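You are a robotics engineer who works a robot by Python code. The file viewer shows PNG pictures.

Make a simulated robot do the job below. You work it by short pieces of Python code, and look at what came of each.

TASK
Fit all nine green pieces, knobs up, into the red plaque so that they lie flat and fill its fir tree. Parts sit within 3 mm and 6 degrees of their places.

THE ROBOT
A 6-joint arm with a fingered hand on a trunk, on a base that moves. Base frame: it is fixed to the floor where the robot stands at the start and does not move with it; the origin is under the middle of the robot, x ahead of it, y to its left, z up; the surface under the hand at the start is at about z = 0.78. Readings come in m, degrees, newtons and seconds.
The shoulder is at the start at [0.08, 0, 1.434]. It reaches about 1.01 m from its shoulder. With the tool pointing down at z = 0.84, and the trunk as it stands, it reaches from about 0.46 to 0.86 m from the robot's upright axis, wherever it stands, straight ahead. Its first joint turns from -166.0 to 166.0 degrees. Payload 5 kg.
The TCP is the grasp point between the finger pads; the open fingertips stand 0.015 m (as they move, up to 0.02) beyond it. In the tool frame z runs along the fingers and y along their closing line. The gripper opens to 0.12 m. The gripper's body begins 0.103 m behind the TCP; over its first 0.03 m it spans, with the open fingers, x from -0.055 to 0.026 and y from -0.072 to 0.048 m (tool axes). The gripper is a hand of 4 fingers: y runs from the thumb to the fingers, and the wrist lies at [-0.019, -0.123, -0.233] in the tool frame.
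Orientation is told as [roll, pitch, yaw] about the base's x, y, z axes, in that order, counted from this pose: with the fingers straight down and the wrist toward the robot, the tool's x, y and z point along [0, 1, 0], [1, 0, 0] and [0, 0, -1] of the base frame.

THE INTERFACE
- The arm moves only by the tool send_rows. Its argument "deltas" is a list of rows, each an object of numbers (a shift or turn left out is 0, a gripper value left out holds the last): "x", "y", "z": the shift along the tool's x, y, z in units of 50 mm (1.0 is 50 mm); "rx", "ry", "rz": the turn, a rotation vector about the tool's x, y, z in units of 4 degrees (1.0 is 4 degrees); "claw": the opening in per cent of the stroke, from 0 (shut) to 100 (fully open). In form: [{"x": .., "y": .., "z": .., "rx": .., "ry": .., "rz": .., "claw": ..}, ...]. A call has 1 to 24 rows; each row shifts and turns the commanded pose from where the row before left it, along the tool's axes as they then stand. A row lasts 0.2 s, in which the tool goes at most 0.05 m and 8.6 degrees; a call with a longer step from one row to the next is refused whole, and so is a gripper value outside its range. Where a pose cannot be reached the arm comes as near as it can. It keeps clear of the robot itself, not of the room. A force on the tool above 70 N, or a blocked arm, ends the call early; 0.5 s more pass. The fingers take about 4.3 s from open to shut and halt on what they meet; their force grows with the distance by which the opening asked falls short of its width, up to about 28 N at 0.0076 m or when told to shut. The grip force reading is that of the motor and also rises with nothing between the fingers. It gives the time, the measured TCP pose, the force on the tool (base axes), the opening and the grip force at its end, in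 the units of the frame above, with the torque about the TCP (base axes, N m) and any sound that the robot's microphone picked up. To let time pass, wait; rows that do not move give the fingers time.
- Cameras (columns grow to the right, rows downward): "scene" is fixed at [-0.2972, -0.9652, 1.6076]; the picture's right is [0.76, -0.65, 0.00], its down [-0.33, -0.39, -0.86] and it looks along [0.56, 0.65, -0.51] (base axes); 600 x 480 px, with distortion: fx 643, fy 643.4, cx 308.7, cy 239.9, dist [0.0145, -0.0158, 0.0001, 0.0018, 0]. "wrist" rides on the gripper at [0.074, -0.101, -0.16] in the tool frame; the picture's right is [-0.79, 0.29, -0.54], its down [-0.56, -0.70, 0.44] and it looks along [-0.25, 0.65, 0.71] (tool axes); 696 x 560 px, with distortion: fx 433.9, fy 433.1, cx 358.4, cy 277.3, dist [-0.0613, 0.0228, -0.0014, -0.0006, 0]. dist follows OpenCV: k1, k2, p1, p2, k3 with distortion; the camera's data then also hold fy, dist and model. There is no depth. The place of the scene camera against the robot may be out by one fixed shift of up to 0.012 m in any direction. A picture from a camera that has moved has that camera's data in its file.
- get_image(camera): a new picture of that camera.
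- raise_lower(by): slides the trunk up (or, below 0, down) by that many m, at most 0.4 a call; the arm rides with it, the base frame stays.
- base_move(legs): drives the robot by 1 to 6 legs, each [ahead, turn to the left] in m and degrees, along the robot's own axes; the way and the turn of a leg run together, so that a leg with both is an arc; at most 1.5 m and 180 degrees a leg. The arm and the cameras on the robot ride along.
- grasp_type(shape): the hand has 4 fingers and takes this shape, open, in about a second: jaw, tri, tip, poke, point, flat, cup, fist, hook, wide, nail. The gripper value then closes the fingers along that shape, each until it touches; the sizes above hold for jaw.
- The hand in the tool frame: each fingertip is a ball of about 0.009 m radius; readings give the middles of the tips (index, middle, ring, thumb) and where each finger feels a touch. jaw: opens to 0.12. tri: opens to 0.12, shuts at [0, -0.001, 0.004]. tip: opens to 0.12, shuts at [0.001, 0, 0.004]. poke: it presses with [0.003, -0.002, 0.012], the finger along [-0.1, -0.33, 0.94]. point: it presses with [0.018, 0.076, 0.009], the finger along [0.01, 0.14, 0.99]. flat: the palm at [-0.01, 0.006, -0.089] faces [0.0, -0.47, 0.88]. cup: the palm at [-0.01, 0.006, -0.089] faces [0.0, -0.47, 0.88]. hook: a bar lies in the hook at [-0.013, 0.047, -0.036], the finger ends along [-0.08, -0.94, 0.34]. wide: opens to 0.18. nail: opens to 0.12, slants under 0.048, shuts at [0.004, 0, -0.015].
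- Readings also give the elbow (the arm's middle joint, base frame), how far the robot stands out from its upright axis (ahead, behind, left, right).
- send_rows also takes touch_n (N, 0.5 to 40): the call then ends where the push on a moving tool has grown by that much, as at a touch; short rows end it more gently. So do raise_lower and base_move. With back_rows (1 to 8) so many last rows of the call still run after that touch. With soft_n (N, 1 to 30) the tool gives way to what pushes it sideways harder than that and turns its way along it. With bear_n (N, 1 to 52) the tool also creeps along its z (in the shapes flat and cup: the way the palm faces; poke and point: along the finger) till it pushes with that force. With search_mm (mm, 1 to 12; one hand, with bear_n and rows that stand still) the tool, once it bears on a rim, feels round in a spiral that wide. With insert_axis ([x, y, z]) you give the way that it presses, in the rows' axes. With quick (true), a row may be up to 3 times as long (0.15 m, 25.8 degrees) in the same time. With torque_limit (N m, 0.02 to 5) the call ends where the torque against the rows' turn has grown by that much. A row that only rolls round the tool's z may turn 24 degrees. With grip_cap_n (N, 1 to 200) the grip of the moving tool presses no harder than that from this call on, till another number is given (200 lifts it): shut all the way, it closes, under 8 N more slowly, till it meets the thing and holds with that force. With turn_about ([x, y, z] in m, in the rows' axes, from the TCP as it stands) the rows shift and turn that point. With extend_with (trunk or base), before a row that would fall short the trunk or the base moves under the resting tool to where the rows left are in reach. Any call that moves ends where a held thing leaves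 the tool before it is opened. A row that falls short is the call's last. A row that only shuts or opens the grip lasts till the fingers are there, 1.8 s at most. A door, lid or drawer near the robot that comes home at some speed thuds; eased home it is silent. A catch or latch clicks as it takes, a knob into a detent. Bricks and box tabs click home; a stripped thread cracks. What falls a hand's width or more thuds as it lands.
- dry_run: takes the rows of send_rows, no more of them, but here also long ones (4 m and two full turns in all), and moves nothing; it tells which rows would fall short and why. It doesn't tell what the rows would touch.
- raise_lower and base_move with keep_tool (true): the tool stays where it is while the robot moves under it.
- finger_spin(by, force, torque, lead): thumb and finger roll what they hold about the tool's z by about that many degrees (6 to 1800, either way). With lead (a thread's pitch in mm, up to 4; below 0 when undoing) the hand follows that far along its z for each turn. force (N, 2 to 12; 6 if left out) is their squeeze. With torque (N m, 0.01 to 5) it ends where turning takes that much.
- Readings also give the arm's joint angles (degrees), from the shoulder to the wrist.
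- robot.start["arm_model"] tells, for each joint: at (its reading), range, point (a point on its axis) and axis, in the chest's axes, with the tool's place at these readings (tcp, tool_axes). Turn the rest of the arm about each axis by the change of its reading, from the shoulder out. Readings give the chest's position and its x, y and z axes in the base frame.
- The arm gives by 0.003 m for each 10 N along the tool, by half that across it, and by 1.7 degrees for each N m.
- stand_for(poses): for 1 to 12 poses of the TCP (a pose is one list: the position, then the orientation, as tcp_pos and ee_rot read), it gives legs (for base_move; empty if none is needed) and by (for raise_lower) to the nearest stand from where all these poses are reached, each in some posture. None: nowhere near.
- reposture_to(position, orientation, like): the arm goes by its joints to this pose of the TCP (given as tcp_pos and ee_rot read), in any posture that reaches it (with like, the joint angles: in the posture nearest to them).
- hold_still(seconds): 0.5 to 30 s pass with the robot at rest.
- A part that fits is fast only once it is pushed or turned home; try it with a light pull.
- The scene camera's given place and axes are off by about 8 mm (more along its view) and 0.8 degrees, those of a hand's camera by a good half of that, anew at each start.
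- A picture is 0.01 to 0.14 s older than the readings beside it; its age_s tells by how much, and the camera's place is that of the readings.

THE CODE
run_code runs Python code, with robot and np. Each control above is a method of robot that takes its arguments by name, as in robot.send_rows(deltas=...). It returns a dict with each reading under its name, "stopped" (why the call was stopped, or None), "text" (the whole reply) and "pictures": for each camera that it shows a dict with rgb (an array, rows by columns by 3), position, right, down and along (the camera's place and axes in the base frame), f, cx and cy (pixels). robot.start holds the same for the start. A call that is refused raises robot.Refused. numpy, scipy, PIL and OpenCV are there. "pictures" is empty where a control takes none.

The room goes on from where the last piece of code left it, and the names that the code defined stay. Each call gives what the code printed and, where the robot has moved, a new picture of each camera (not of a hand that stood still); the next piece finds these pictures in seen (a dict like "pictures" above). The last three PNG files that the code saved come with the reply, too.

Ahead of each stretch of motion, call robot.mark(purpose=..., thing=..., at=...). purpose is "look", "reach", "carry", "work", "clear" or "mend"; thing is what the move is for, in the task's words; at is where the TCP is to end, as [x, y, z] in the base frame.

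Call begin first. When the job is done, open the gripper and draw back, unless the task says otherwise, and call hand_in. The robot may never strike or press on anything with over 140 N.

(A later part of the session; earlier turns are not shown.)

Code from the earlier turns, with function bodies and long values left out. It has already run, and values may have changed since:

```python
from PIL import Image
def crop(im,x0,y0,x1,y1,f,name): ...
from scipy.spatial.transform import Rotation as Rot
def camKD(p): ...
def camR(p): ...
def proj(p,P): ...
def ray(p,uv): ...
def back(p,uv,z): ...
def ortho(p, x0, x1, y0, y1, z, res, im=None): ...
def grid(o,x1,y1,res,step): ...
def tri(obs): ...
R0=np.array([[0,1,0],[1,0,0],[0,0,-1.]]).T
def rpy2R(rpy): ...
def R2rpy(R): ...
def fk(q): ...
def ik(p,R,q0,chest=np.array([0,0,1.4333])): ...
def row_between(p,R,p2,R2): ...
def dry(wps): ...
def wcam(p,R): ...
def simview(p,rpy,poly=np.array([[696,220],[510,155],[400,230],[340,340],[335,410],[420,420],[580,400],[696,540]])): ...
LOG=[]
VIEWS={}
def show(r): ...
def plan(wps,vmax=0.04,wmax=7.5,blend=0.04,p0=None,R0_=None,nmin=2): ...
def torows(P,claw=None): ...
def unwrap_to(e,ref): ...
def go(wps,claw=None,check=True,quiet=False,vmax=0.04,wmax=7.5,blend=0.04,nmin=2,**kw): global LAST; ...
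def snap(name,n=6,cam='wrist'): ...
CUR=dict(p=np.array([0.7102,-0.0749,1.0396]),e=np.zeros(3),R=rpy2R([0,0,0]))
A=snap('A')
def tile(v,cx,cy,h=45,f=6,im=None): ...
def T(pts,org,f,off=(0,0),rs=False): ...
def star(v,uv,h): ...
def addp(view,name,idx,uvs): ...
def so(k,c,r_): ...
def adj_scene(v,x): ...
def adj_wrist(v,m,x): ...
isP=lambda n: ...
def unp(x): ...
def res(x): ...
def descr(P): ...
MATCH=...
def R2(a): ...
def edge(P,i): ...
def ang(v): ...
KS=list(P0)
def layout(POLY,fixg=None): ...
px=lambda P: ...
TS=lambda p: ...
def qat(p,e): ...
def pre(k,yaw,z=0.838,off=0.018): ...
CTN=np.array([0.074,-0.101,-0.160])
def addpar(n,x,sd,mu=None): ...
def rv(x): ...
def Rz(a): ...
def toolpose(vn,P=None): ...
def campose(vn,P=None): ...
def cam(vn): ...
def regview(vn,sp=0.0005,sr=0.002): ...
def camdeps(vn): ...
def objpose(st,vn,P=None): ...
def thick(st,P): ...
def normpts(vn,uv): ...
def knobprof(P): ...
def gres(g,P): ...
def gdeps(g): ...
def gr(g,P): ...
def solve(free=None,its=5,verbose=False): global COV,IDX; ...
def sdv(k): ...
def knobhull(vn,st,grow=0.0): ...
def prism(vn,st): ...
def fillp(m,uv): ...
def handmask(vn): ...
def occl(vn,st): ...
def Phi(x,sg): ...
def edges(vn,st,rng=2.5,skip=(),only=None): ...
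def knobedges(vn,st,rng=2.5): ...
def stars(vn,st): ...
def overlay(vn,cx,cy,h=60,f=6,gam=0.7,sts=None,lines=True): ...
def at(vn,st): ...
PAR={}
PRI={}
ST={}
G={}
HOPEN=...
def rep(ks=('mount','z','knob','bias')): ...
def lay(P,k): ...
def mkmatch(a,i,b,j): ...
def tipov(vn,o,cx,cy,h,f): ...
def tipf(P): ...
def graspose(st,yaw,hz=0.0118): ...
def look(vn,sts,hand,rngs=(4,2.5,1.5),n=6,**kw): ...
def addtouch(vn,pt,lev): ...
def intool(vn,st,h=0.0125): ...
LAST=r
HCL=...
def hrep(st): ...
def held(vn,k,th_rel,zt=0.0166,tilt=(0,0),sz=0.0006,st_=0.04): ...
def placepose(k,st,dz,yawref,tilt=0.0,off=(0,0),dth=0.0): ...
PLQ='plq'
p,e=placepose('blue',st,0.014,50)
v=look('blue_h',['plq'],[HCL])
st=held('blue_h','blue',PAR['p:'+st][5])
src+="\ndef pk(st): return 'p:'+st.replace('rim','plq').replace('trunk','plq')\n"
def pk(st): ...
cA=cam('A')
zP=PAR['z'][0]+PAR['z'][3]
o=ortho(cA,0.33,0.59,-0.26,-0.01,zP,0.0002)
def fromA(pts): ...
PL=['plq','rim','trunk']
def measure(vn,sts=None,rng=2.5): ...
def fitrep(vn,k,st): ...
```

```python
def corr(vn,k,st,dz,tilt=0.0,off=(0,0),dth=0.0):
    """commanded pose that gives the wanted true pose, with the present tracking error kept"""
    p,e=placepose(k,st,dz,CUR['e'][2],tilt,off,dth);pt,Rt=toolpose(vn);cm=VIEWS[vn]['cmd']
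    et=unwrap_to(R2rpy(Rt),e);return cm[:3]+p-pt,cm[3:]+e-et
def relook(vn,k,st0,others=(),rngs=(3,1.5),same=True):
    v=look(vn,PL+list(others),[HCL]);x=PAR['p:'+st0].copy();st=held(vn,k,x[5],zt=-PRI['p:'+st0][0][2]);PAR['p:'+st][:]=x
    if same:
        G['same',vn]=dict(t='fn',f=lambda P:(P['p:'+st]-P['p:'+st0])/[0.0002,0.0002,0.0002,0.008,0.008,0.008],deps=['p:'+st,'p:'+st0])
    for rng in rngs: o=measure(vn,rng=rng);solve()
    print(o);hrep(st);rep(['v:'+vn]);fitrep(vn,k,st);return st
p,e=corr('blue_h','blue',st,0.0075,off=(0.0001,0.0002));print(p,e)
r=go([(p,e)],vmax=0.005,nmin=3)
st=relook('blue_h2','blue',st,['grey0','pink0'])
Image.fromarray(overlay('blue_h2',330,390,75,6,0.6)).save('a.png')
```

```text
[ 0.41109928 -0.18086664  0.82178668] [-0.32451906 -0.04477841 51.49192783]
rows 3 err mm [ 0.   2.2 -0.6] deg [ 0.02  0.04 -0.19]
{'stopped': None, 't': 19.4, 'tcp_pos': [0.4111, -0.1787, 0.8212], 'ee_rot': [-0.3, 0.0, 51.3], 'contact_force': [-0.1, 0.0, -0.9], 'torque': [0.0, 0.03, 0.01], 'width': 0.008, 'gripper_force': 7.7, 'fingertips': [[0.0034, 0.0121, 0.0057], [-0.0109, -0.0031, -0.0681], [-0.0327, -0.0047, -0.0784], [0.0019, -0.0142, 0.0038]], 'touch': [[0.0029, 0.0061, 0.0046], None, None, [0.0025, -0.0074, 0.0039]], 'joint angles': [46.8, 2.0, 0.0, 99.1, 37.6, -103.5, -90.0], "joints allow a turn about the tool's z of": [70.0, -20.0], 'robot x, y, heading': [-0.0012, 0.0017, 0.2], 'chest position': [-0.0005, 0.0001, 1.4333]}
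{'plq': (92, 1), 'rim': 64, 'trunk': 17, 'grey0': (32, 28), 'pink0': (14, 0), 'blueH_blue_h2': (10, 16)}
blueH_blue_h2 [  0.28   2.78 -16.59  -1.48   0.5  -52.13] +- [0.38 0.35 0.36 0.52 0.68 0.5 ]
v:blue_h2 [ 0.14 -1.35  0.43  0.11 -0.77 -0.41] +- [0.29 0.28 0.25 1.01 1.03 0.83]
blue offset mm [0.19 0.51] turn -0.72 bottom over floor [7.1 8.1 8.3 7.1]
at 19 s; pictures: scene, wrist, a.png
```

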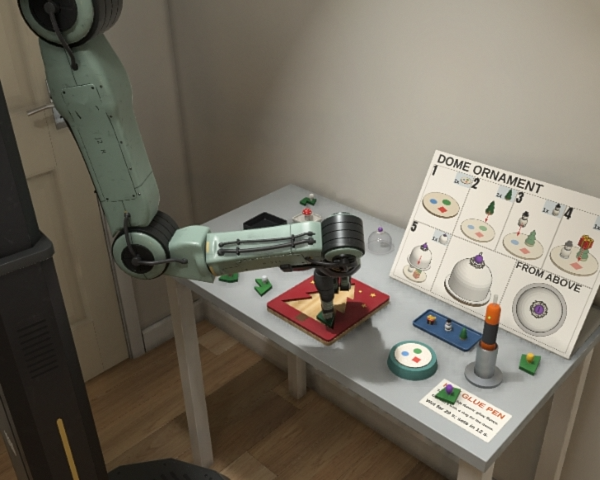

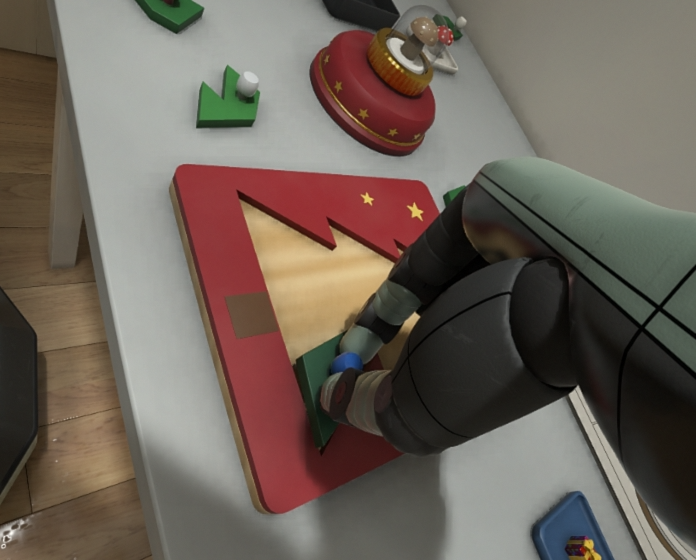

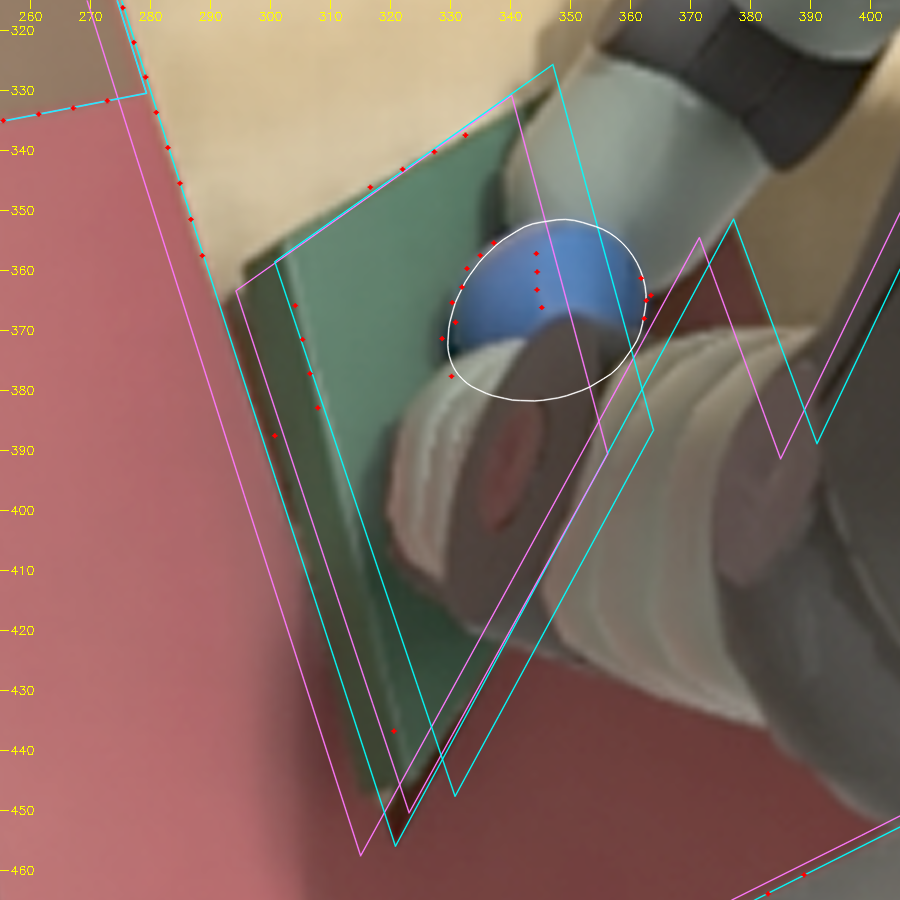

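```python
def dropview(vn):
    for k in [k for k in G if len(k)>1 and k[1]==vn]: G.pop(k)
dropview('blue_h2')
r=robot.hold_still(seconds=0.5);LAST=r;show(r)
def coarse(vn,st,ths=np.arange(-14,14.1,1.0),ds=(-1.5,-0.75,0,0.75,1.5),tilts=(0,)):
    """match the green area of the picture with the model's outline"""
    v=VIEWS[vn];im=v['rgb'].astype(float);gn=(im[...,1]-im[...,0])/(im[...,1]+im[...,0]+6)
    sc=np.clip((gn-0.06)/0.06,-1,1)*(1-handmask(vn));x0=PAR['p:'+st].copy();c=cam(vn);best=(-1e9,x0)
    m=np.zeros(sc.shape,np.uint8);fillp(m,knobhull(vn,st,0.001));sc*=1-m
    u,w=at(vn,st).astype(int);u0,w0=max(u-110,0),max(w-110,0);sc=sc[w0:w+110,u0:u+110]
    for th in ths:
        for dx in ds:
            for dy in ds:
                x=x0.copy();x[-1]+=np.radians(th);x[:2]+=np.array([dx,dy])*1e-3;PAR['p:'+st][:]=x
                t,b=[proj(c,q)-[u0,w0] for q in prism(vn,st)];m=np.zeros(sc.shape,np.uint8);fillp(m,t);fillp(m,b)
                for i in range(len(t)): fillp(m,np.array([t[i-1],t[i],b[i],b[i-1]]))
                s_=(sc*m).sum()
                if s_>best[0]: best=(s_,x)
    PAR['p:'+st][:]=best[1]
def relook(vn,k,st0,others=(),rngs=(3.5,2.5,1.5),co=True):
    v=look(vn,PL+list(others),[HCL]);x=PAR['p:'+st0].copy();st=held(vn,k,x[5],zt=-PRI['p:'+st0][0][2],st_=0.06);PAR['p:'+st][:]=x
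    if co: coarse(vn,st)
    for rng in rngs: o=measure(vn,rng=rng);solve()
    print(o);hrep(st);rep(['v:'+vn]);fitrep(vn,k,st);return st
HCL=np.array([[696,210],[545,154],[500,156],[476,168],[462,188],[408,240],[391,266],[384,281],[375,291],[371,299],[360,304],[346,322],[347,330],[339,341],[338,350],[340,354],[346,349],[353,349],[361,352],[368,362],[366,369],[359,368],[351,366],[344,370],[333,373],[323,383],[319,396],[319,407],[328,414],[331,423],[344,429],[352,429],[360,435],[382,441],[396,455],[420,464],[450,457],[490,440],[578,392],[610,450],[645,505],[696,548]])
st=relook('blue_h3','blue',st,['grey0'])
Image.fromarray(overlay('blue_h3',330,390,75,6,0.6)).save('a.png')
```

```text
{'stopped': None, 't': 19.9, 'tcp_pos': [0.4112, -0.1788, 0.8211], 'ee_rot': [-0.4, 0.2, 51.4], 'contact_force': [0.0, -0.9, -0.7], 'mean force': [0.23, 0.22, 0.08], 'torque': [-0.03, -0.01, -0.03], 'width': 0.008, 'gripper_force': 7.8, 'fingertips': [[0.0034, 0.0121, 0.0057], [-0.0109, -0.0031, -0.0681], [-0.0327, -0.0047, -0.0784], [0.0019, -0.0142, 0.0038]], 'touch': [[0.0029, 0.0062, 0.0049], None, None, [0.0031, -0.0073, 0.0044]], 'joint angles': [46.8, 2.0, 0.0, 99.1, 37.6, -103.5, -90.0], 'robot x, y, heading': [-0.0012, 0.0017, 0.2], 'chest position': [-0.0005, -0.0, 1.4333]}
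{'plq': (92, 1), 'rim': 69, 'trunk': 17, 'grey0': (32, 26), 'blueH_blue_h3': (24, 17)}
blueH_blue_h3 [  0.08   3.41 -16.87   1.11   1.19 -57.36] +- [0.39 0.35 0.42 0.56 0.78 0.37]
v:blue_h3 [ 0.19 -1.45  0.21 -0.54 -1.13 -0.17] +- [0.29 0.28 0.25 1.06 1.03 0.83]
blue offset mm [-0.71  0.61] turn -5.92 bottom over floor [6.2 6.7 7.7 7.2]
at 20 s; pictures: scene, wrist, a.png
```

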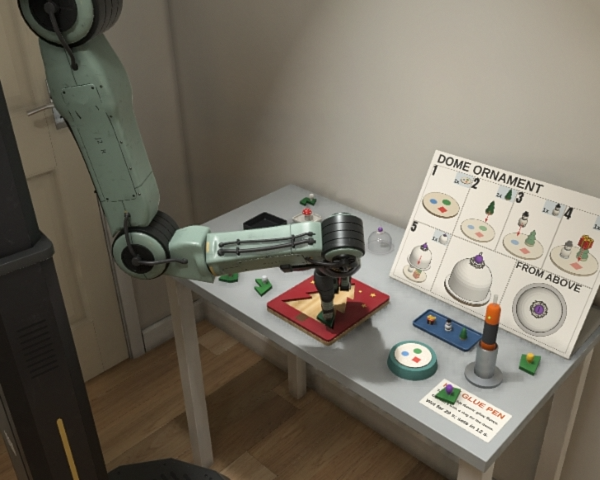

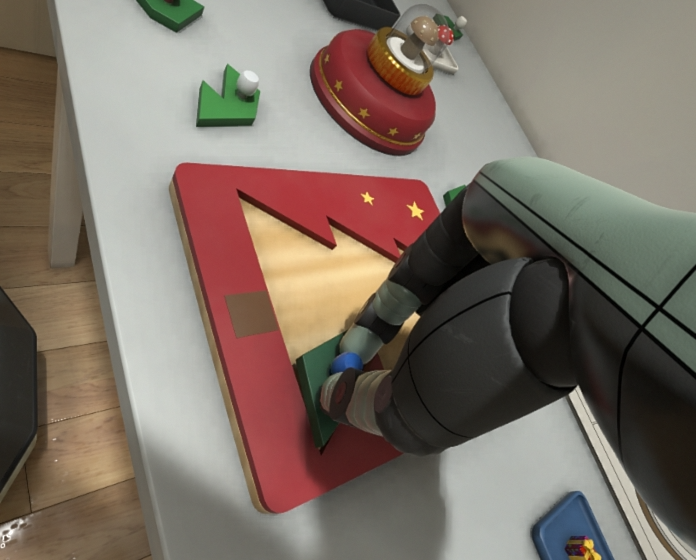

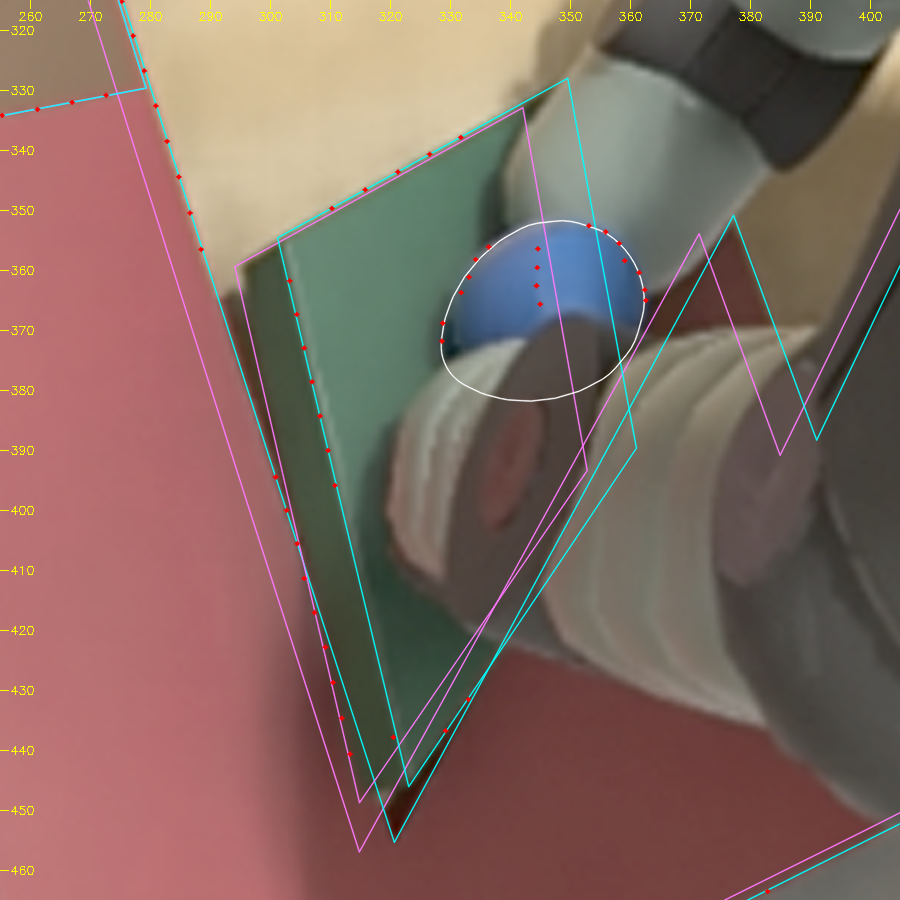

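```python
for vn,v in VIEWS.items():
    if 'v:'+vn in PAR:
        pt,Rt=toolpose(vn);pp=v['position']-v['R0']@CTN
        print(vn,'fit-cmd',((pt-v['cmd'][:3])*1e3).round(1),'fit-read',((pt-v['tcp'])*1e3).round(1),'fit-pic',((pt-pp)*1e3).round(1),'rot-cmd',(unwrap_to(R2rpy(Rt),v['cmd'][3:])-v['cmd'][3:]).round(2),'rot-read',np.degrees(PAR['v:'+vn][3:]).round(2))
_go=go
def go(wps,claw=None,check=True,quiet=False,vmax=0.04,wmax=7.5,blend=0.04,nmin=2,still=0,**kw):
    global LAST
    P=plan(wps,vmax,wmax,blend,nmin=nmin);P=np.r_[P,np.repeat(P[-1:],still,0)]; rows=torows(P,claw)
    assert len(rows)<=24,len(rows)
    if check:
        d=robot.dry_run(deltas=rows); assert 'every row' in d['text'],d['text']
    r=robot.send_rows(deltas=rows,**kw); LAST=r
    if r['stopped']:
        print('STOPPED',r['stopped']); CUR['p']=np.array(r['tcp_pos']);CUR['e']=unwrap_to(r['ee_rot'],P[-1,3:])
    else: CUR['p']=P[-1,:3].copy();CUR['e']=P[-1,3:].copy()
    CUR['R']=rpy2R(CUR['e']);LOG.append((P[-1].copy(),{k:v for k,v in r.items() if k!='pictures'}))
    print('rows',len(rows),'err mm',((np.array(r['tcp_pos'])-P[-1,:3])*1000).round(1),'deg',(unwrap_to(r['ee_rot'],P[-1,3:])-P[-1,3:]).round(2)); show(r)
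    return r
def show(r):
    d={k:r[k] for k in r if k not in('text','pictures','chest axes','stands out','elbow','trunk travel left (down, up)','shape','torque','robot x, y, heading',"joints allow a turn about the tool's z of")}
    d['fingertips']=[d['fingertips'][0],d['fingertips'][3]];print(d)
p,e=corr('blue_h3','blue',st,0.007,off=(0.0001,0.0002),tilt=0.5);print(p,e)
r=go([(p,e)],vmax=0.005,wmax=4,nmin=3,still=1)
st=relook('blue_h4','blue',st,['grey0'])
Image.fromarray(overlay('blue_h4',330,390,75,6,0.6)).save('a.png')
```

```text
start fit-cmd [-0.7 -0.2 -0.2] fit-read [-0.4 -0.3  0. ] fit-pic [-1.5  1.5  0.3] rot-cmd [-0.04  0.15  0.05] rot-read [-0.07  0.1   0.04]
A fit-cmd [-0.2  1.2 -0.1] fit-read [0.7 0.1 0.1] fit-pic [-1.1  1.8  0.1] rot-cmd [ 0.19 -0.24  0.11] rot-read [ 0.02 -0.14  0.09]
B fit-cmd [ 0.1 -0.1  0.5] fit-read [-0.1 -0.1  0.3] fit-pic [ 0.6  0.7 -0.4] rot-cmd [-0.01  0.39  0.16] rot-read [ 0.04  0.07 -0.06]
blue_pre fit-cmd [0.3 0.4 0.8] fit-read [-0.2  0.4  0.6] fit-pic [-1.6  0.4  0.7] rot-cmd [-0.   -0.12  0.1 ] rot-read [0.01 0.   0.  ]
blue_g fit-cmd [-0.4  0.7  0.7] fit-read [ 0.1 -0.2 -0.1] fit-pic [-1.3  0.7  0. ] rot-cmd [0.05 0.02 0.02] rot-read [-0.11 -0.02 -0.01]
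blue_g2 fit-cmd [1.6 1.1 1.6] fit-read [ 0.   0.  -0.2] fit-pic [-0.8  1.2 -0.1] rot-cmd [-0.09 -0.21  0.02] rot-read [-0.11  0.02 -0.05]
blue_g3 fit-cmd [ 1.2  0.4 -0.5] fit-read [-0.1 -0.  -0.2] fit-pic [-2.3  0.7 -0.2] rot-cmd [-0.   -0.09 -0.01] rot-read [ 0.03 -0.02 -0.02]
blue_c fit-cmd [ 1.2  0.5 -0.5] fit-read [-0.1  0.1 -0.2] fit-pic [-2.3  0.8 -0.3] rot-cmd [-0.01 -0.03  0.01] rot-read [ 0.01 -0.03 -0.02]
blue_h fit-cmd [-0.3  0.8 -0.4] fit-read [-0.2  1.3 -0.6] fit-pic [-0.9  1.3 -0.1] rot-cmd [0.35 0.06 0.15] rot-read [ 0.13 -0.02 -0.02]
blue_h2 fit-cmd [ 0.   2.2 -0.6] fit-read [0. 0. 0.] fit-pic [-2.1  3.6 -1. ] rot-cmd [ 0.12  0.29 -0.05] rot-read [0. 0. 0.]
blue_h3 fit-cmd [ 0.3  0.6 -0.5] fit-read [ 0.2 -1.5  0.2] fit-pic [-1.9  2.2 -0.8] rot-cmd [ 0.01  0.28 -0.06] rot-read [-0.03 -0.06 -0.01]
[ 0.41153372 -0.18126275  0.82184668] [-0.56529939 -0.87112054 57.41099331]
rows 5 err mm [ 0.1  1.3 -0.4] deg [-0.03  0.07 -0.01]
{'stopped': None, 't': 21.0, 'tcp_pos': [0.4116, -0.18, 0.8214], 'ee_rot': [-0.6, -0.8, 57.4], 'contact_force': [0.1, -0.5, 0.2], 'width': 0.0081, 'gripper_force': 7.9, 'fingertips': [[0.0034, 0.0121, 0.0057], [0.0015, -0.0137, 0.0033]], 'touch': [[0.0033, 0.0053, 0.0056], None, None, [0.0033, -0.0059, 0.0041]], 'joint angles': [46.6, 3.7, 0.0, 96.7, 38.3, -106.3, -95.0], 'chest position': [-0.0005, -0.0001, 1.4333]}
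{'plq': (90, 1), 'rim': 58, 'trunk': 16, 'grey0': (28, 26), 'blueH_blue_h4': (28, 17)}
blueH_blue_h4 [  0.23   2.79 -16.52  -0.66  -0.14 -55.44] +- [0.38 0.34 0.42 0.5  0.69 0.32]
v:blue_h4 [ 0.36 -0.28 -0.39 -0.31 -0.03 -0.19] +- [0.26 0.25 0.24 0.99 0.98 0.78]
blue offset mm [1.2  0.33] turn 1.95 bottom over floor [7.3 7.4 6.7 6.6]
at 21 s; pictures: scene, wrist, a.png
```

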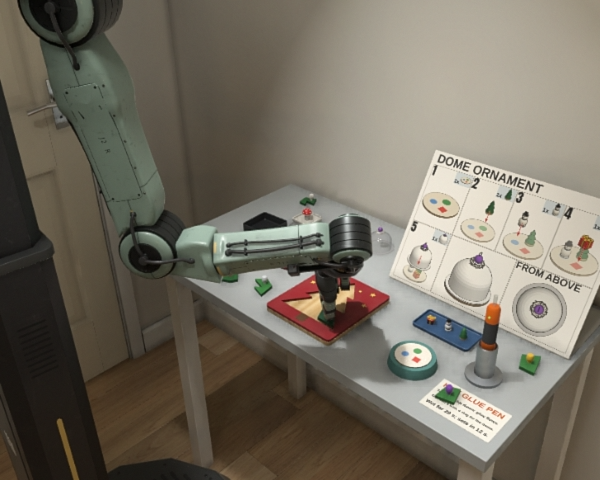

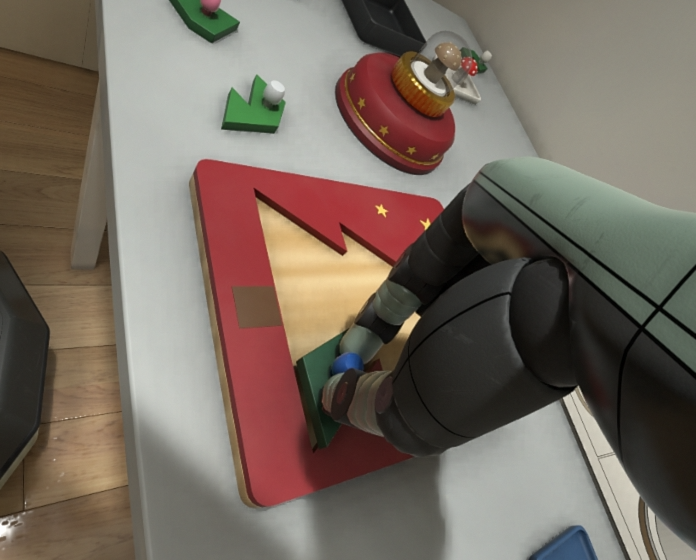

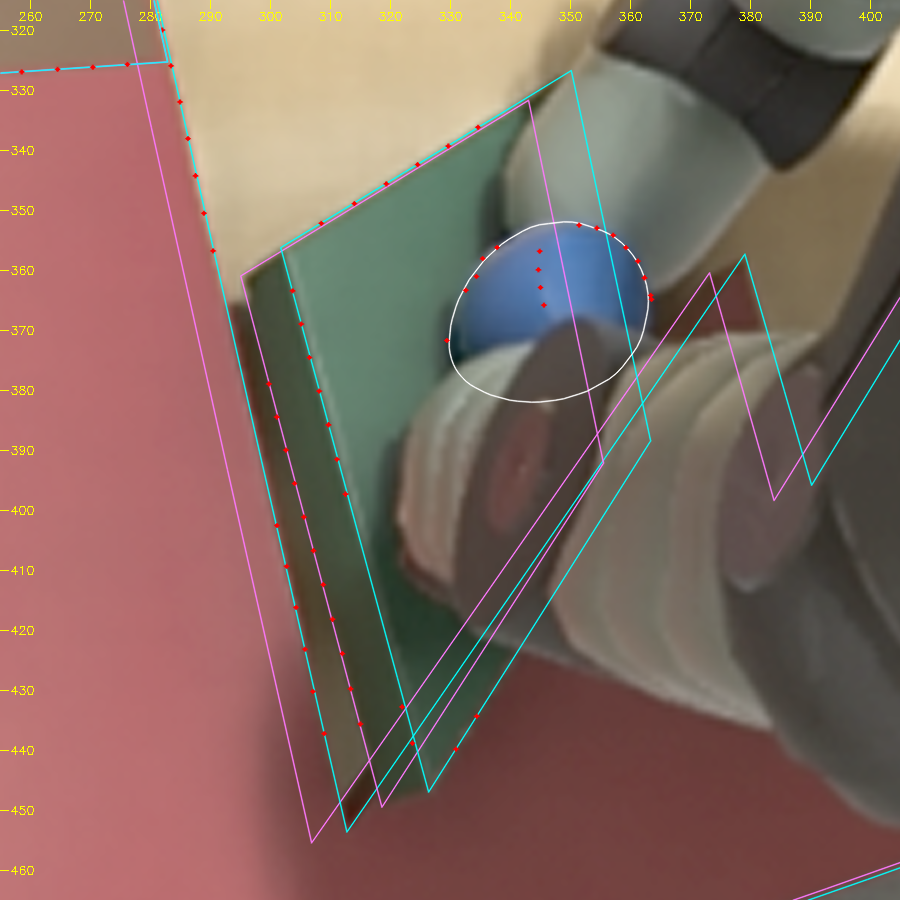

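```python
p,e=corr('blue_h4','blue',st,0.0065,off=(0.0003,0.0008),tilt=0.5);p2=p-[0,0,0.0065];print(p,e)
r=go([(p,e),(p2,e)],vmax=0.003,wmax=2,blend=0.0005,still=1,touch_n=3)
st=relook('blue_d','blue',st,['grey0'])
Image.fromarray(overlay('blue_d',330,390,75,6,0.6)).save('a.png')
```

```text
[ 0.41115084 -0.18081651  0.82132803] [ 0.30792347 -0.14870668 55.45750252]
rows 7 err mm [ 0.2 -0.4 -0. ] deg [-0.01 -0.05  0.24]
{'stopped': None, 't': 22.6, 'tcp_pos': [0.4114, -0.1812, 0.8148], 'ee_rot': [0.3, -0.2, 55.7], 'contact_force': [0.7, -0.7, -0.2], 'width': 0.0081, 'gripper_force': 8.0, 'fingertips': [[0.0034, 0.0121, 0.0057], [0.0015, -0.0137, 0.0033]], 'touch': [[0.0022, 0.0054, 0.0052], None, None, [0.0032, -0.0073, 0.0038]], 'joint angles': [46.6, 3.5, 0.0, 96.1, 37.7, -105.2, -93.6], 'chest position': [-0.0005, -0.0, 1.4333]}
{'plq': (84, 1), 'rim': 77, 'trunk': 17, 'grey0': (28, 27), 'blueH_blue_d': (21, 11)}
blueH_blue_d [  2.36   1.67 -16.39  -4.29  -5.   -55.06] +- [0.41 0.35 0.49 0.58 0.95 0.46]
v:blue_d [-0.27  0.96  0.03  0.53  0.3  -0.35] +- [0.23 0.22 0.22 0.93 0.92 0.73]
blue offset mm [2.8  1.99] turn 0.64 bottom over floor [ 3.6  2.4 -1.4 -0.4]
at 23 s; pictures: scene, wrist, a.png
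```

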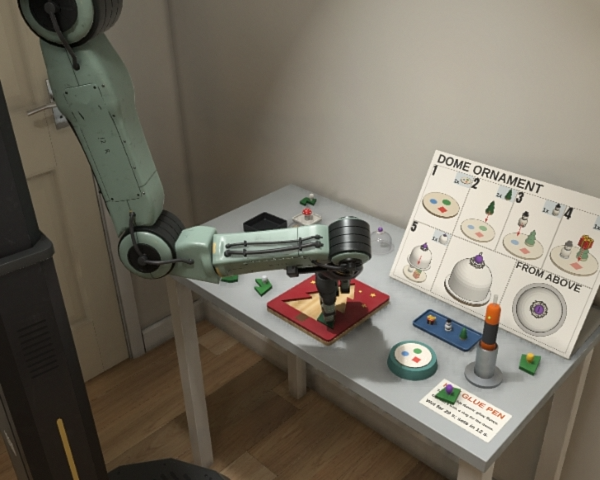

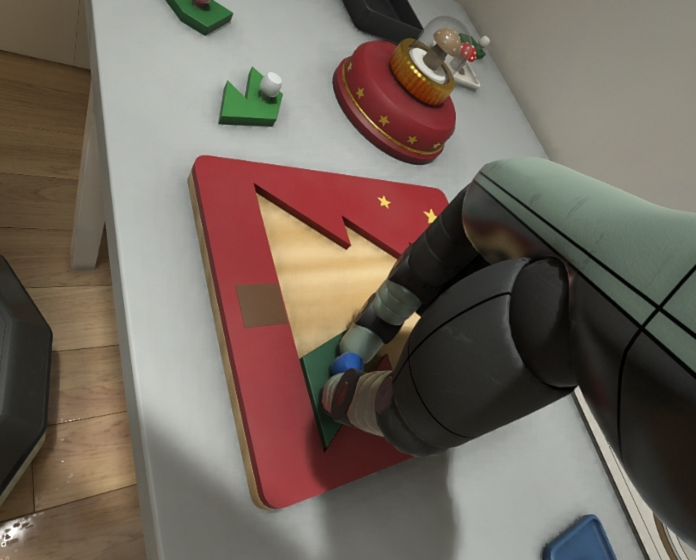

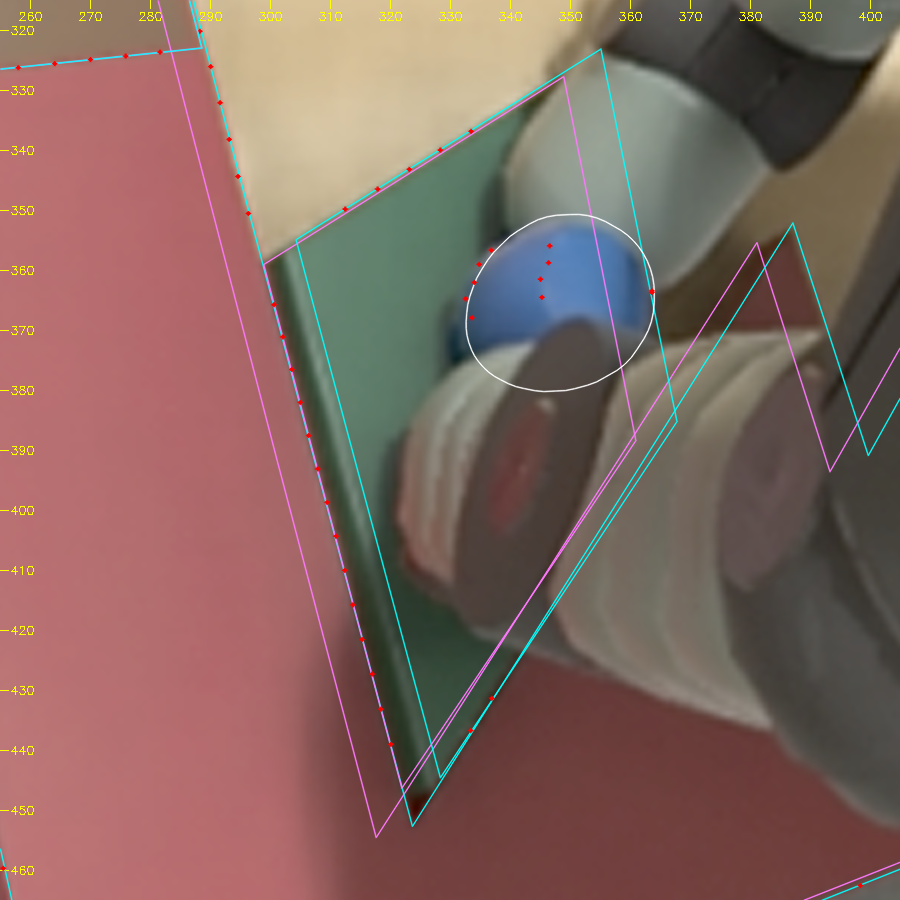

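```python
src=open('fitlib.py').read()
src=src.replace("            for q,ww,lev,sh in jobs:\n","            if sunk: jobs=[(p,0,0,0)]\n            for q,ww,lev,sh in jobs:\n")
src=src.replace("                h=int(max(hi,-lo)+seg)","                if sunk: hi=1.2+rng*0.5\n                h=int(max(hi,-lo)+seg)")
src=src.replace("sg=0.7; out=[]","sg=0.7; out=[]; sunk=ST[st][1] in('in','free') or (ST[st][1]=='held' and v.get('sunk'))")
open('fitlib.py','w').write(src);exec(src)
VIEWS['blue_d']['sunk']=True;PAR['p:'+st][:]=PAR['p:blueH_blue_h4']
for rng in(2,1.5,1.5): o=measure('blue_d',rng=rng);solve()
print(o);hrep(st);fitrep('blue_d','blue',st)
def clear(vn,k,st,others={}):
    t,b=prism(vn,st);o,Rp=objpose(PLQ,None);out=[]
    for (a,i),(b_,j) in MATCH+[(m[1],m[0]) for m in MATCH]:
        if a!=k or (b_!='t' and b_ not in others): continue
        Q=prism(vn,PLQ if b_=='t' else others[b_])[0][:,:2];u,w=edge(Q,j);e=(w-u)/np.linalg.norm(w-u);n=np.array([-e[1],e[0]])*(-1 if b_=='t' else 1)
        out.append('%s%d(n %.0f) %s'%(b_,j,np.degrees(ang(n)),((np.array(edge(b[:,:2],i))-u)@n*1e3).round(2)))
    print('clear:',' | '.join(out))
clear('blue_d','blue',st)
Image.fromarray(overlay('blue_d',330,390,75,6,0.6)).save('a.png')
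```

```text
{'plq': (84, 1), 'rim': (62, 1), 'trunk': (23, 1), 'grey0': (28, 26), 'blueH_blue_d': (18, 17)}
blueH_blue_d [  0.04   3.02 -16.52   0.98   0.51 -55.28] +- [0.4  0.35 0.41 0.77 1.01 0.35]
blue offset mm [-0.65  0.62] turn 0.34 bottom over floor [0.8 0.5 0.9 1.3]
clear: t4(n 132) [1.63 1.4 ] | t5(n 6) [0.3  0.06]
at 23 s; pictures: a.png
```

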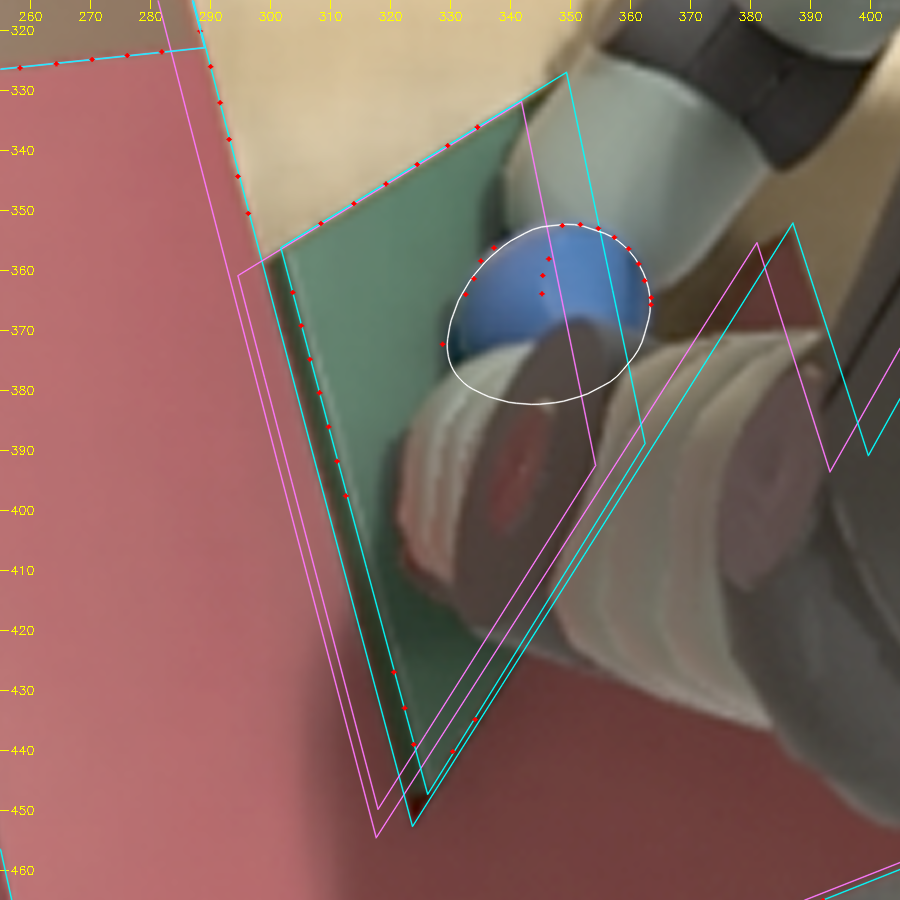

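```python
r=go([(CUR['p']+[0.0003,-0.0014,-0.0012],CUR['e'])],vmax=0.002,still=2,touch_n=3)
def relook(vn,k,st0,others=(),rngs=(3.5,2.5,1.5),co=True,sunk=False):
    v=look(vn,PL+list(others),[HCL],sunk=sunk);x=PAR['p:'+st0].copy();st=held(vn,k,x[5],zt=-PRI['p:'+st0][0][2],st_=0.06);PAR['p:'+st][:]=x
    if co: coarse(vn,st)
    for rng in rngs: o=measure(vn,rng=rng);solve()
    print(o);hrep(st);rep(['v:'+vn]);fitrep(vn,k,st);clear(vn,k,st,PLACED);return st
PLACED={}
def measure(vn,sts=None,rng=2.5):
    o={}
    for st in (VIEWS[vn]['sts'] if sts is None else sts):
        if ST[st][0]=='t': o[st]=(edges(vn,st,rng),stars(vn,st))
        elif ST[st][1]=='plaque': o[st]=edges(vn,st,rng,skip=(0,) if ST[st][0]=='trunk' else ())
        else: o[st]=(edges(vn,st,rng,only=VIEWS[vn].get('only',{}).get(st)),knobedges(vn,st,rng) if vn[0]!='S' else 0)
    return o
import inspect
src=open('fitlib.py').read();a=src.index('def measure');b=src.index('def overlay');open('fitlib.py','w').write(src[:a]+src[b:])
for k in [k for k in G if k[0]=='s' and k[2]!='plq']: G.pop(k)
measure('blue_d',PL,1.5)
st=relook('blue_d2','blue',st,['grey0'],rngs=(2.5,1.5),co=False,sunk=True)
Image.fromarray(overlay('blue_d2',330,390,75,6,0.6)).save('a.png')
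```

```text
rows 5 err mm [ 0.4  1.2 -0.8] deg [-0.01 -0.05  0.24]
{'stopped': None, 't': 23.8, 'tcp_pos': [0.4119, -0.181, 0.8128], 'ee_rot': [0.3, -0.2, 55.7], 'contact_force': [-0.4, 0.2, 1.3], 'mean force': [-0.18, -0.55, 1.09], 'width': 0.0081, 'gripper_force': 8.1, 'fingertips': [[0.0034, 0.0121, 0.0057], [0.0015, -0.0137, 0.0033]], 'touch': [[0.0034, 0.0062, 0.006], None, None, [0.0026, -0.0071, 0.0047]], 'joint angles': [46.6, 3.7, 0.0, 95.6, 37.6, -104.9, -93.9], 'chest position': [-0.0005, -0.0, 1.4333]}
{'plq': (88, 1), 'rim': 62, 'trunk': 17, 'grey0': (28, 27), 'blueH_blue_d2': (20, 17)}
blueH_blue_d2 [  0.25   2.86 -16.62  -0.15   0.14 -55.75] +- [0.38 0.34 0.4  0.7  0.88 0.32]
v:blue_d2 [-0.11 -0.64  0.2   0.27  1.23 -0.33] +- [0.21 0.2  0.2  0.88 0.87 0.7 ]
blue offset mm [ 0.41 -0.86] turn -0.11 bottom over floor [-1.  -1.1 -1.1 -1. ]
clear: t4(n 132) [-0.24 -0.16] | t5(n 6) [0.96 1.05]
at 24 s; pictures: scene, wrist, a.png
```

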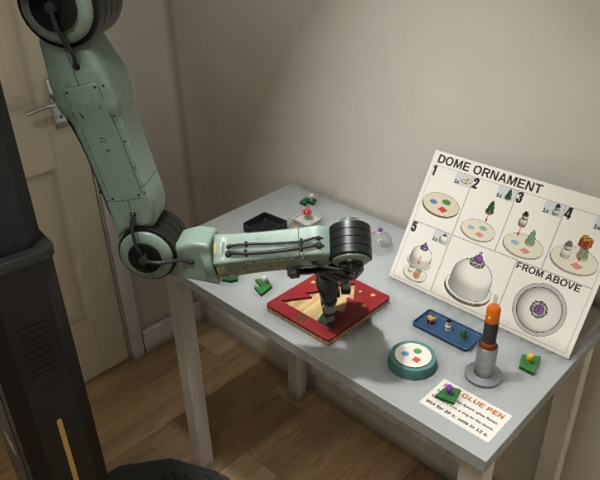

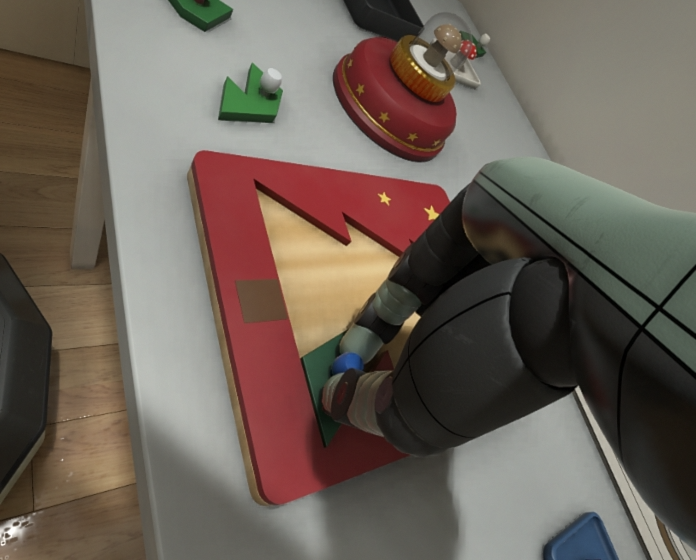

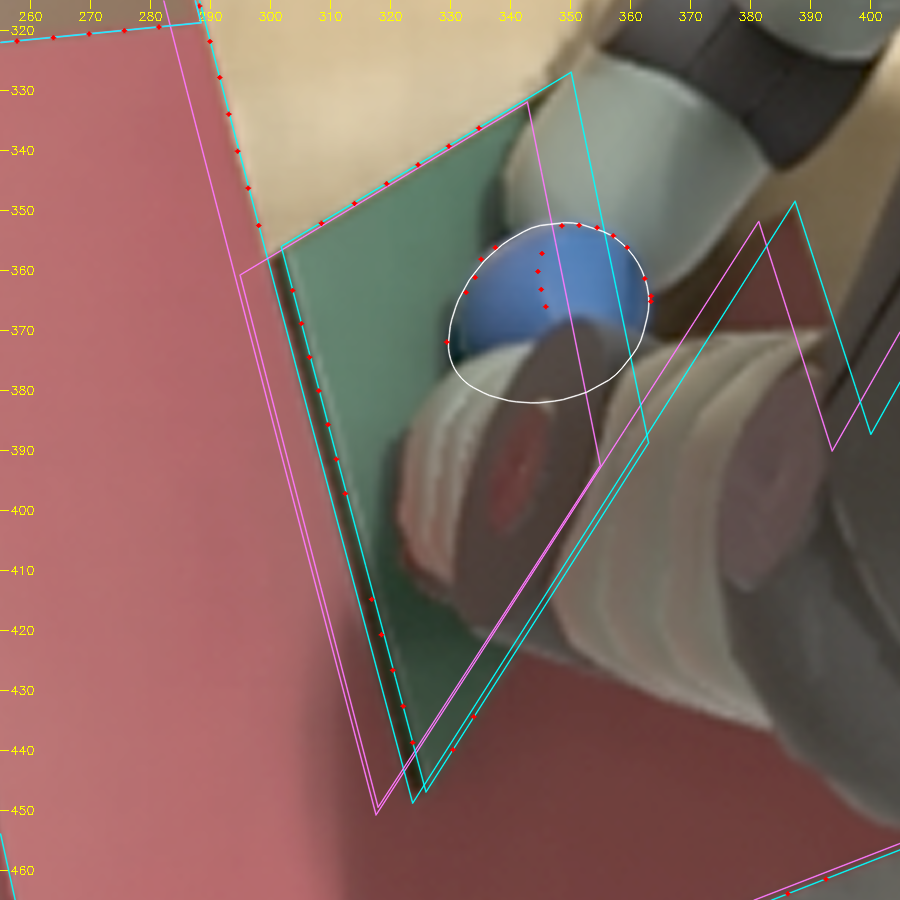

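```python
def onfloor(vn,st,sd=0.00015):
    def f(P):
        o,R=objpose(st,vn,P);z0,h,hf,hp=P['z'];return np.r_[(o[2]-z0-hf-h)/sd,R[:2,2]/0.006]
    G['floor',vn]=dict(t='fn',f=f,deps=['z','p:'+st,'v:'+vn])
onfloor('blue_d2',st);solve();hrep(st);fitrep('blue_d2','blue',st);clear('blue_d2','blue',st);rep(('mount','z','gap','tb'))
robot.mark(purpose='clear',thing='green piece with the blue knob',at=(CUR['p']+[0,0,0.04]).tolist())
r=robot.send_rows(deltas=[{'claw':17},{}]);LAST=r;show(r)
def settle(vn,k,st,name=None):
    o,R=objpose(st,vn);name=name or k+'P';addpar('p:'+name,np.r_[o[:2],np.arctan2(R[1,0],R[0,0])],[0.003,0.003,0.1]);ST[name]=(k,'in');PLACED[k]=name;return name
sp=settle('blue_d2','blue',st)
v=look('blue_r',PL+['grey0',sp],[HCL,HOPEN])
Image.fromarray(overlay('blue_r',345,385,80,7,0.55)).save('a.png')
```

```text
blueH_blue_d2 [ -0.13   3.15 -16.04  -0.34   0.13 -55.9 ] +- [0.32 0.3  0.28 0.3  0.32 0.25]
blue offset mm [-0.09 -1.09] turn -0.26 bottom over floor [-0.1 -0.1 -0.1 -0.1]
clear: t4(n 132) [-0.09  0.09] | t5(n 6) [0.37 0.56]
mount [ 1.14 -1.04 -2.98  2.73 -1.23  0.11] +- [0.31 0.32 0.32 0.9  0.88 0.94]
z [779.75   7.56   9.87  15.68] +- [0.29 0.05 0.1  0.11]
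gap [0.95 0.7 ] +- [0.1  0.08]
tb [-0.76 -0.16] +- [0.35 0.34]
{'stopped': None, 't': 25.5, 'tcp_pos': [0.412, -0.1809, 0.8125], 'ee_rot': [0.3, -0.2, 55.7], 'contact_force': [0.2, 0.3, 0.0], 'mean force': [-0.06, 0.08, 0.98], 'width': 0.0244, 'gripper_force': 7.7, 'fingertips': [[0.0014, 0.0179, 0.0041], [0.0001, -0.0168, 0.0032]], 'joint angles': [46.6, 3.7, 0.0, 95.5, 37.7, -104.9, -93.9], 'chest position': [-0.0006, -0.0002, 1.4328]}
at 26 s; pictures: scene, wrist, a.png
```

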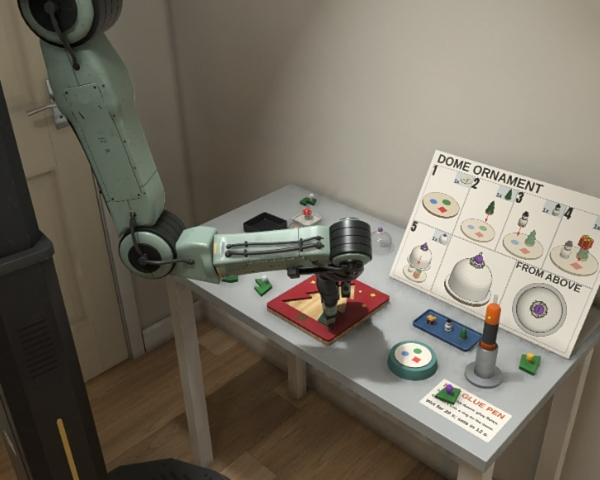

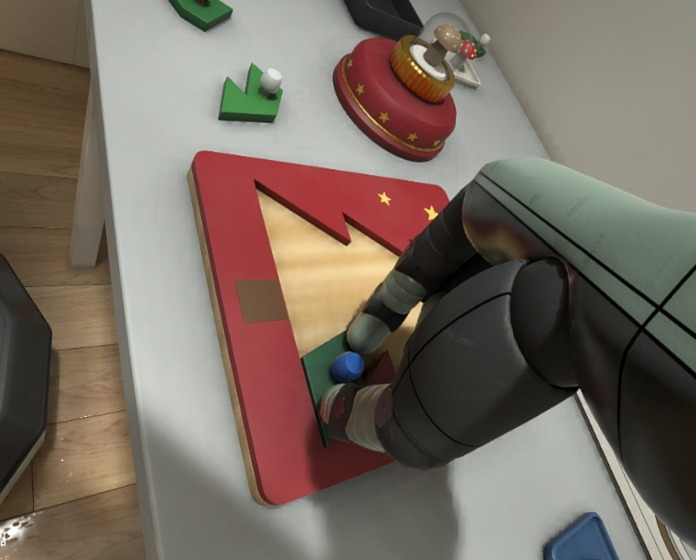

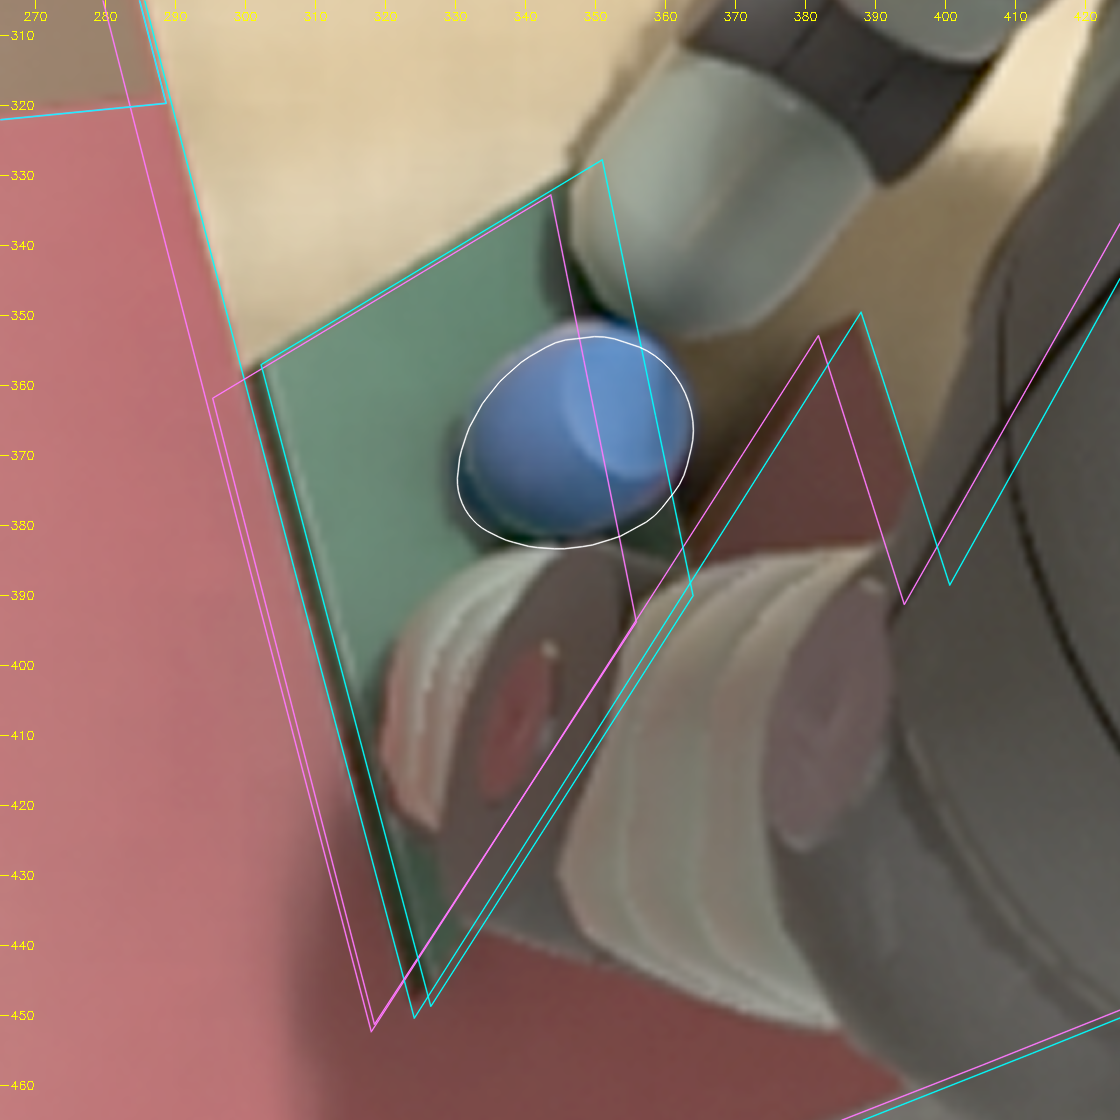

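```python
HMID=np.array([[696,210],[545,154],[500,156],[476,168],[462,188],[410,236],[393,264],[381,280],[372,294],[347,324],[343,338],[346,349],[356,352],[364,358],[378,354],[392,335],[402,330],[400,358],[389,380],[362,382],[348,380],[335,382],[322,391],[316,408],[317,424],[325,431],[327,441],[346,449],[382,457],[398,470],[430,474],[460,462],[510,437],[578,395],[610,450],[645,505],[696,548]])
v['hand']=[HMID]
for rng in(2.5,1.5): o=measure('blue_r',rng=rng);solve()
fitrep('blue_r','blue',sp);clear('blue_r','blue',sp)
TAB={k:k+'0' for k in KS if k!='blue'}
def graspose(st,yaw):
    R=rpy2R([0,0,yaw]);return np.r_[PAR['p:'+st][:2],PAR['z'][0]+PAR['z'][1]]-R@[0.002,-0.0003,0.0172]
def prepose(st,yaw): return graspose(st,yaw)+rpy2R([0,0,yaw])@[-0.008,0,-0.024]
def scenecheck(name):
    sc=snap(name,4,'scene');sc['sts']=list(TAB.values())+list(PLACED.values())+['plq'];regview(name)
    o=np.vstack([np.hstack([overlay(name,cx,cy,70,5,0.8) for cx,cy in((235,250),(340,265),(490,370))])]);Image.fromarray(o).save('c.png')
k='orange';yaw=75;g=graspose(TAB[k],yaw);p=prepose(TAB[k],yaw)
robot.mark(purpose='reach',thing='green piece with the orange knob',at=g.tolist())
r=go([(CUR['p']+[0,0,0.05],CUR['e']),(p+[0,-0.01,0.03],[0,0,yaw]),(p,[0,0,yaw])],vmax=0.045,blend=[0.03,0.04],still=1)
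v=look('or_pre',[TAB[k]],[HMID])
Image.fromarray(overlay('or_pre',320,380,80,6,0.55)).save('a.png')
```

```text
blue offset mm [-0.03 -0.94] turn 0.00 bottom over floor [-0. -0. -0. -0.]
clear: t4(n 132) [0.03 0.04] | t5(n 6) [0.59 0.58]
rows 16 err mm [-1.7 -1.4 -1.2] deg [-0.2  0.2  0.1]
{'stopped': None, 't': 29.0, 'tcp_pos': [0.3756, 0.3014, 0.8273], 'ee_rot': [-0.2, 0.2, 75.1], 'contact_force': [0.2, -0.4, -0.2], 'width': 0.0181, 'gripper_force': 0.0, 'fingertips': [[0.0025, 0.019, 0.0054], [-0.0006, -0.0201, 0.0039]], 'joint angles': [-32.4, -6.1, 0.0, 108.8, 24.8, -75.3, -43.3], 'chest position': [-0.0006, -0.0001, 1.4329]}
at 29 s; pictures: scene, wrist, a.png
```

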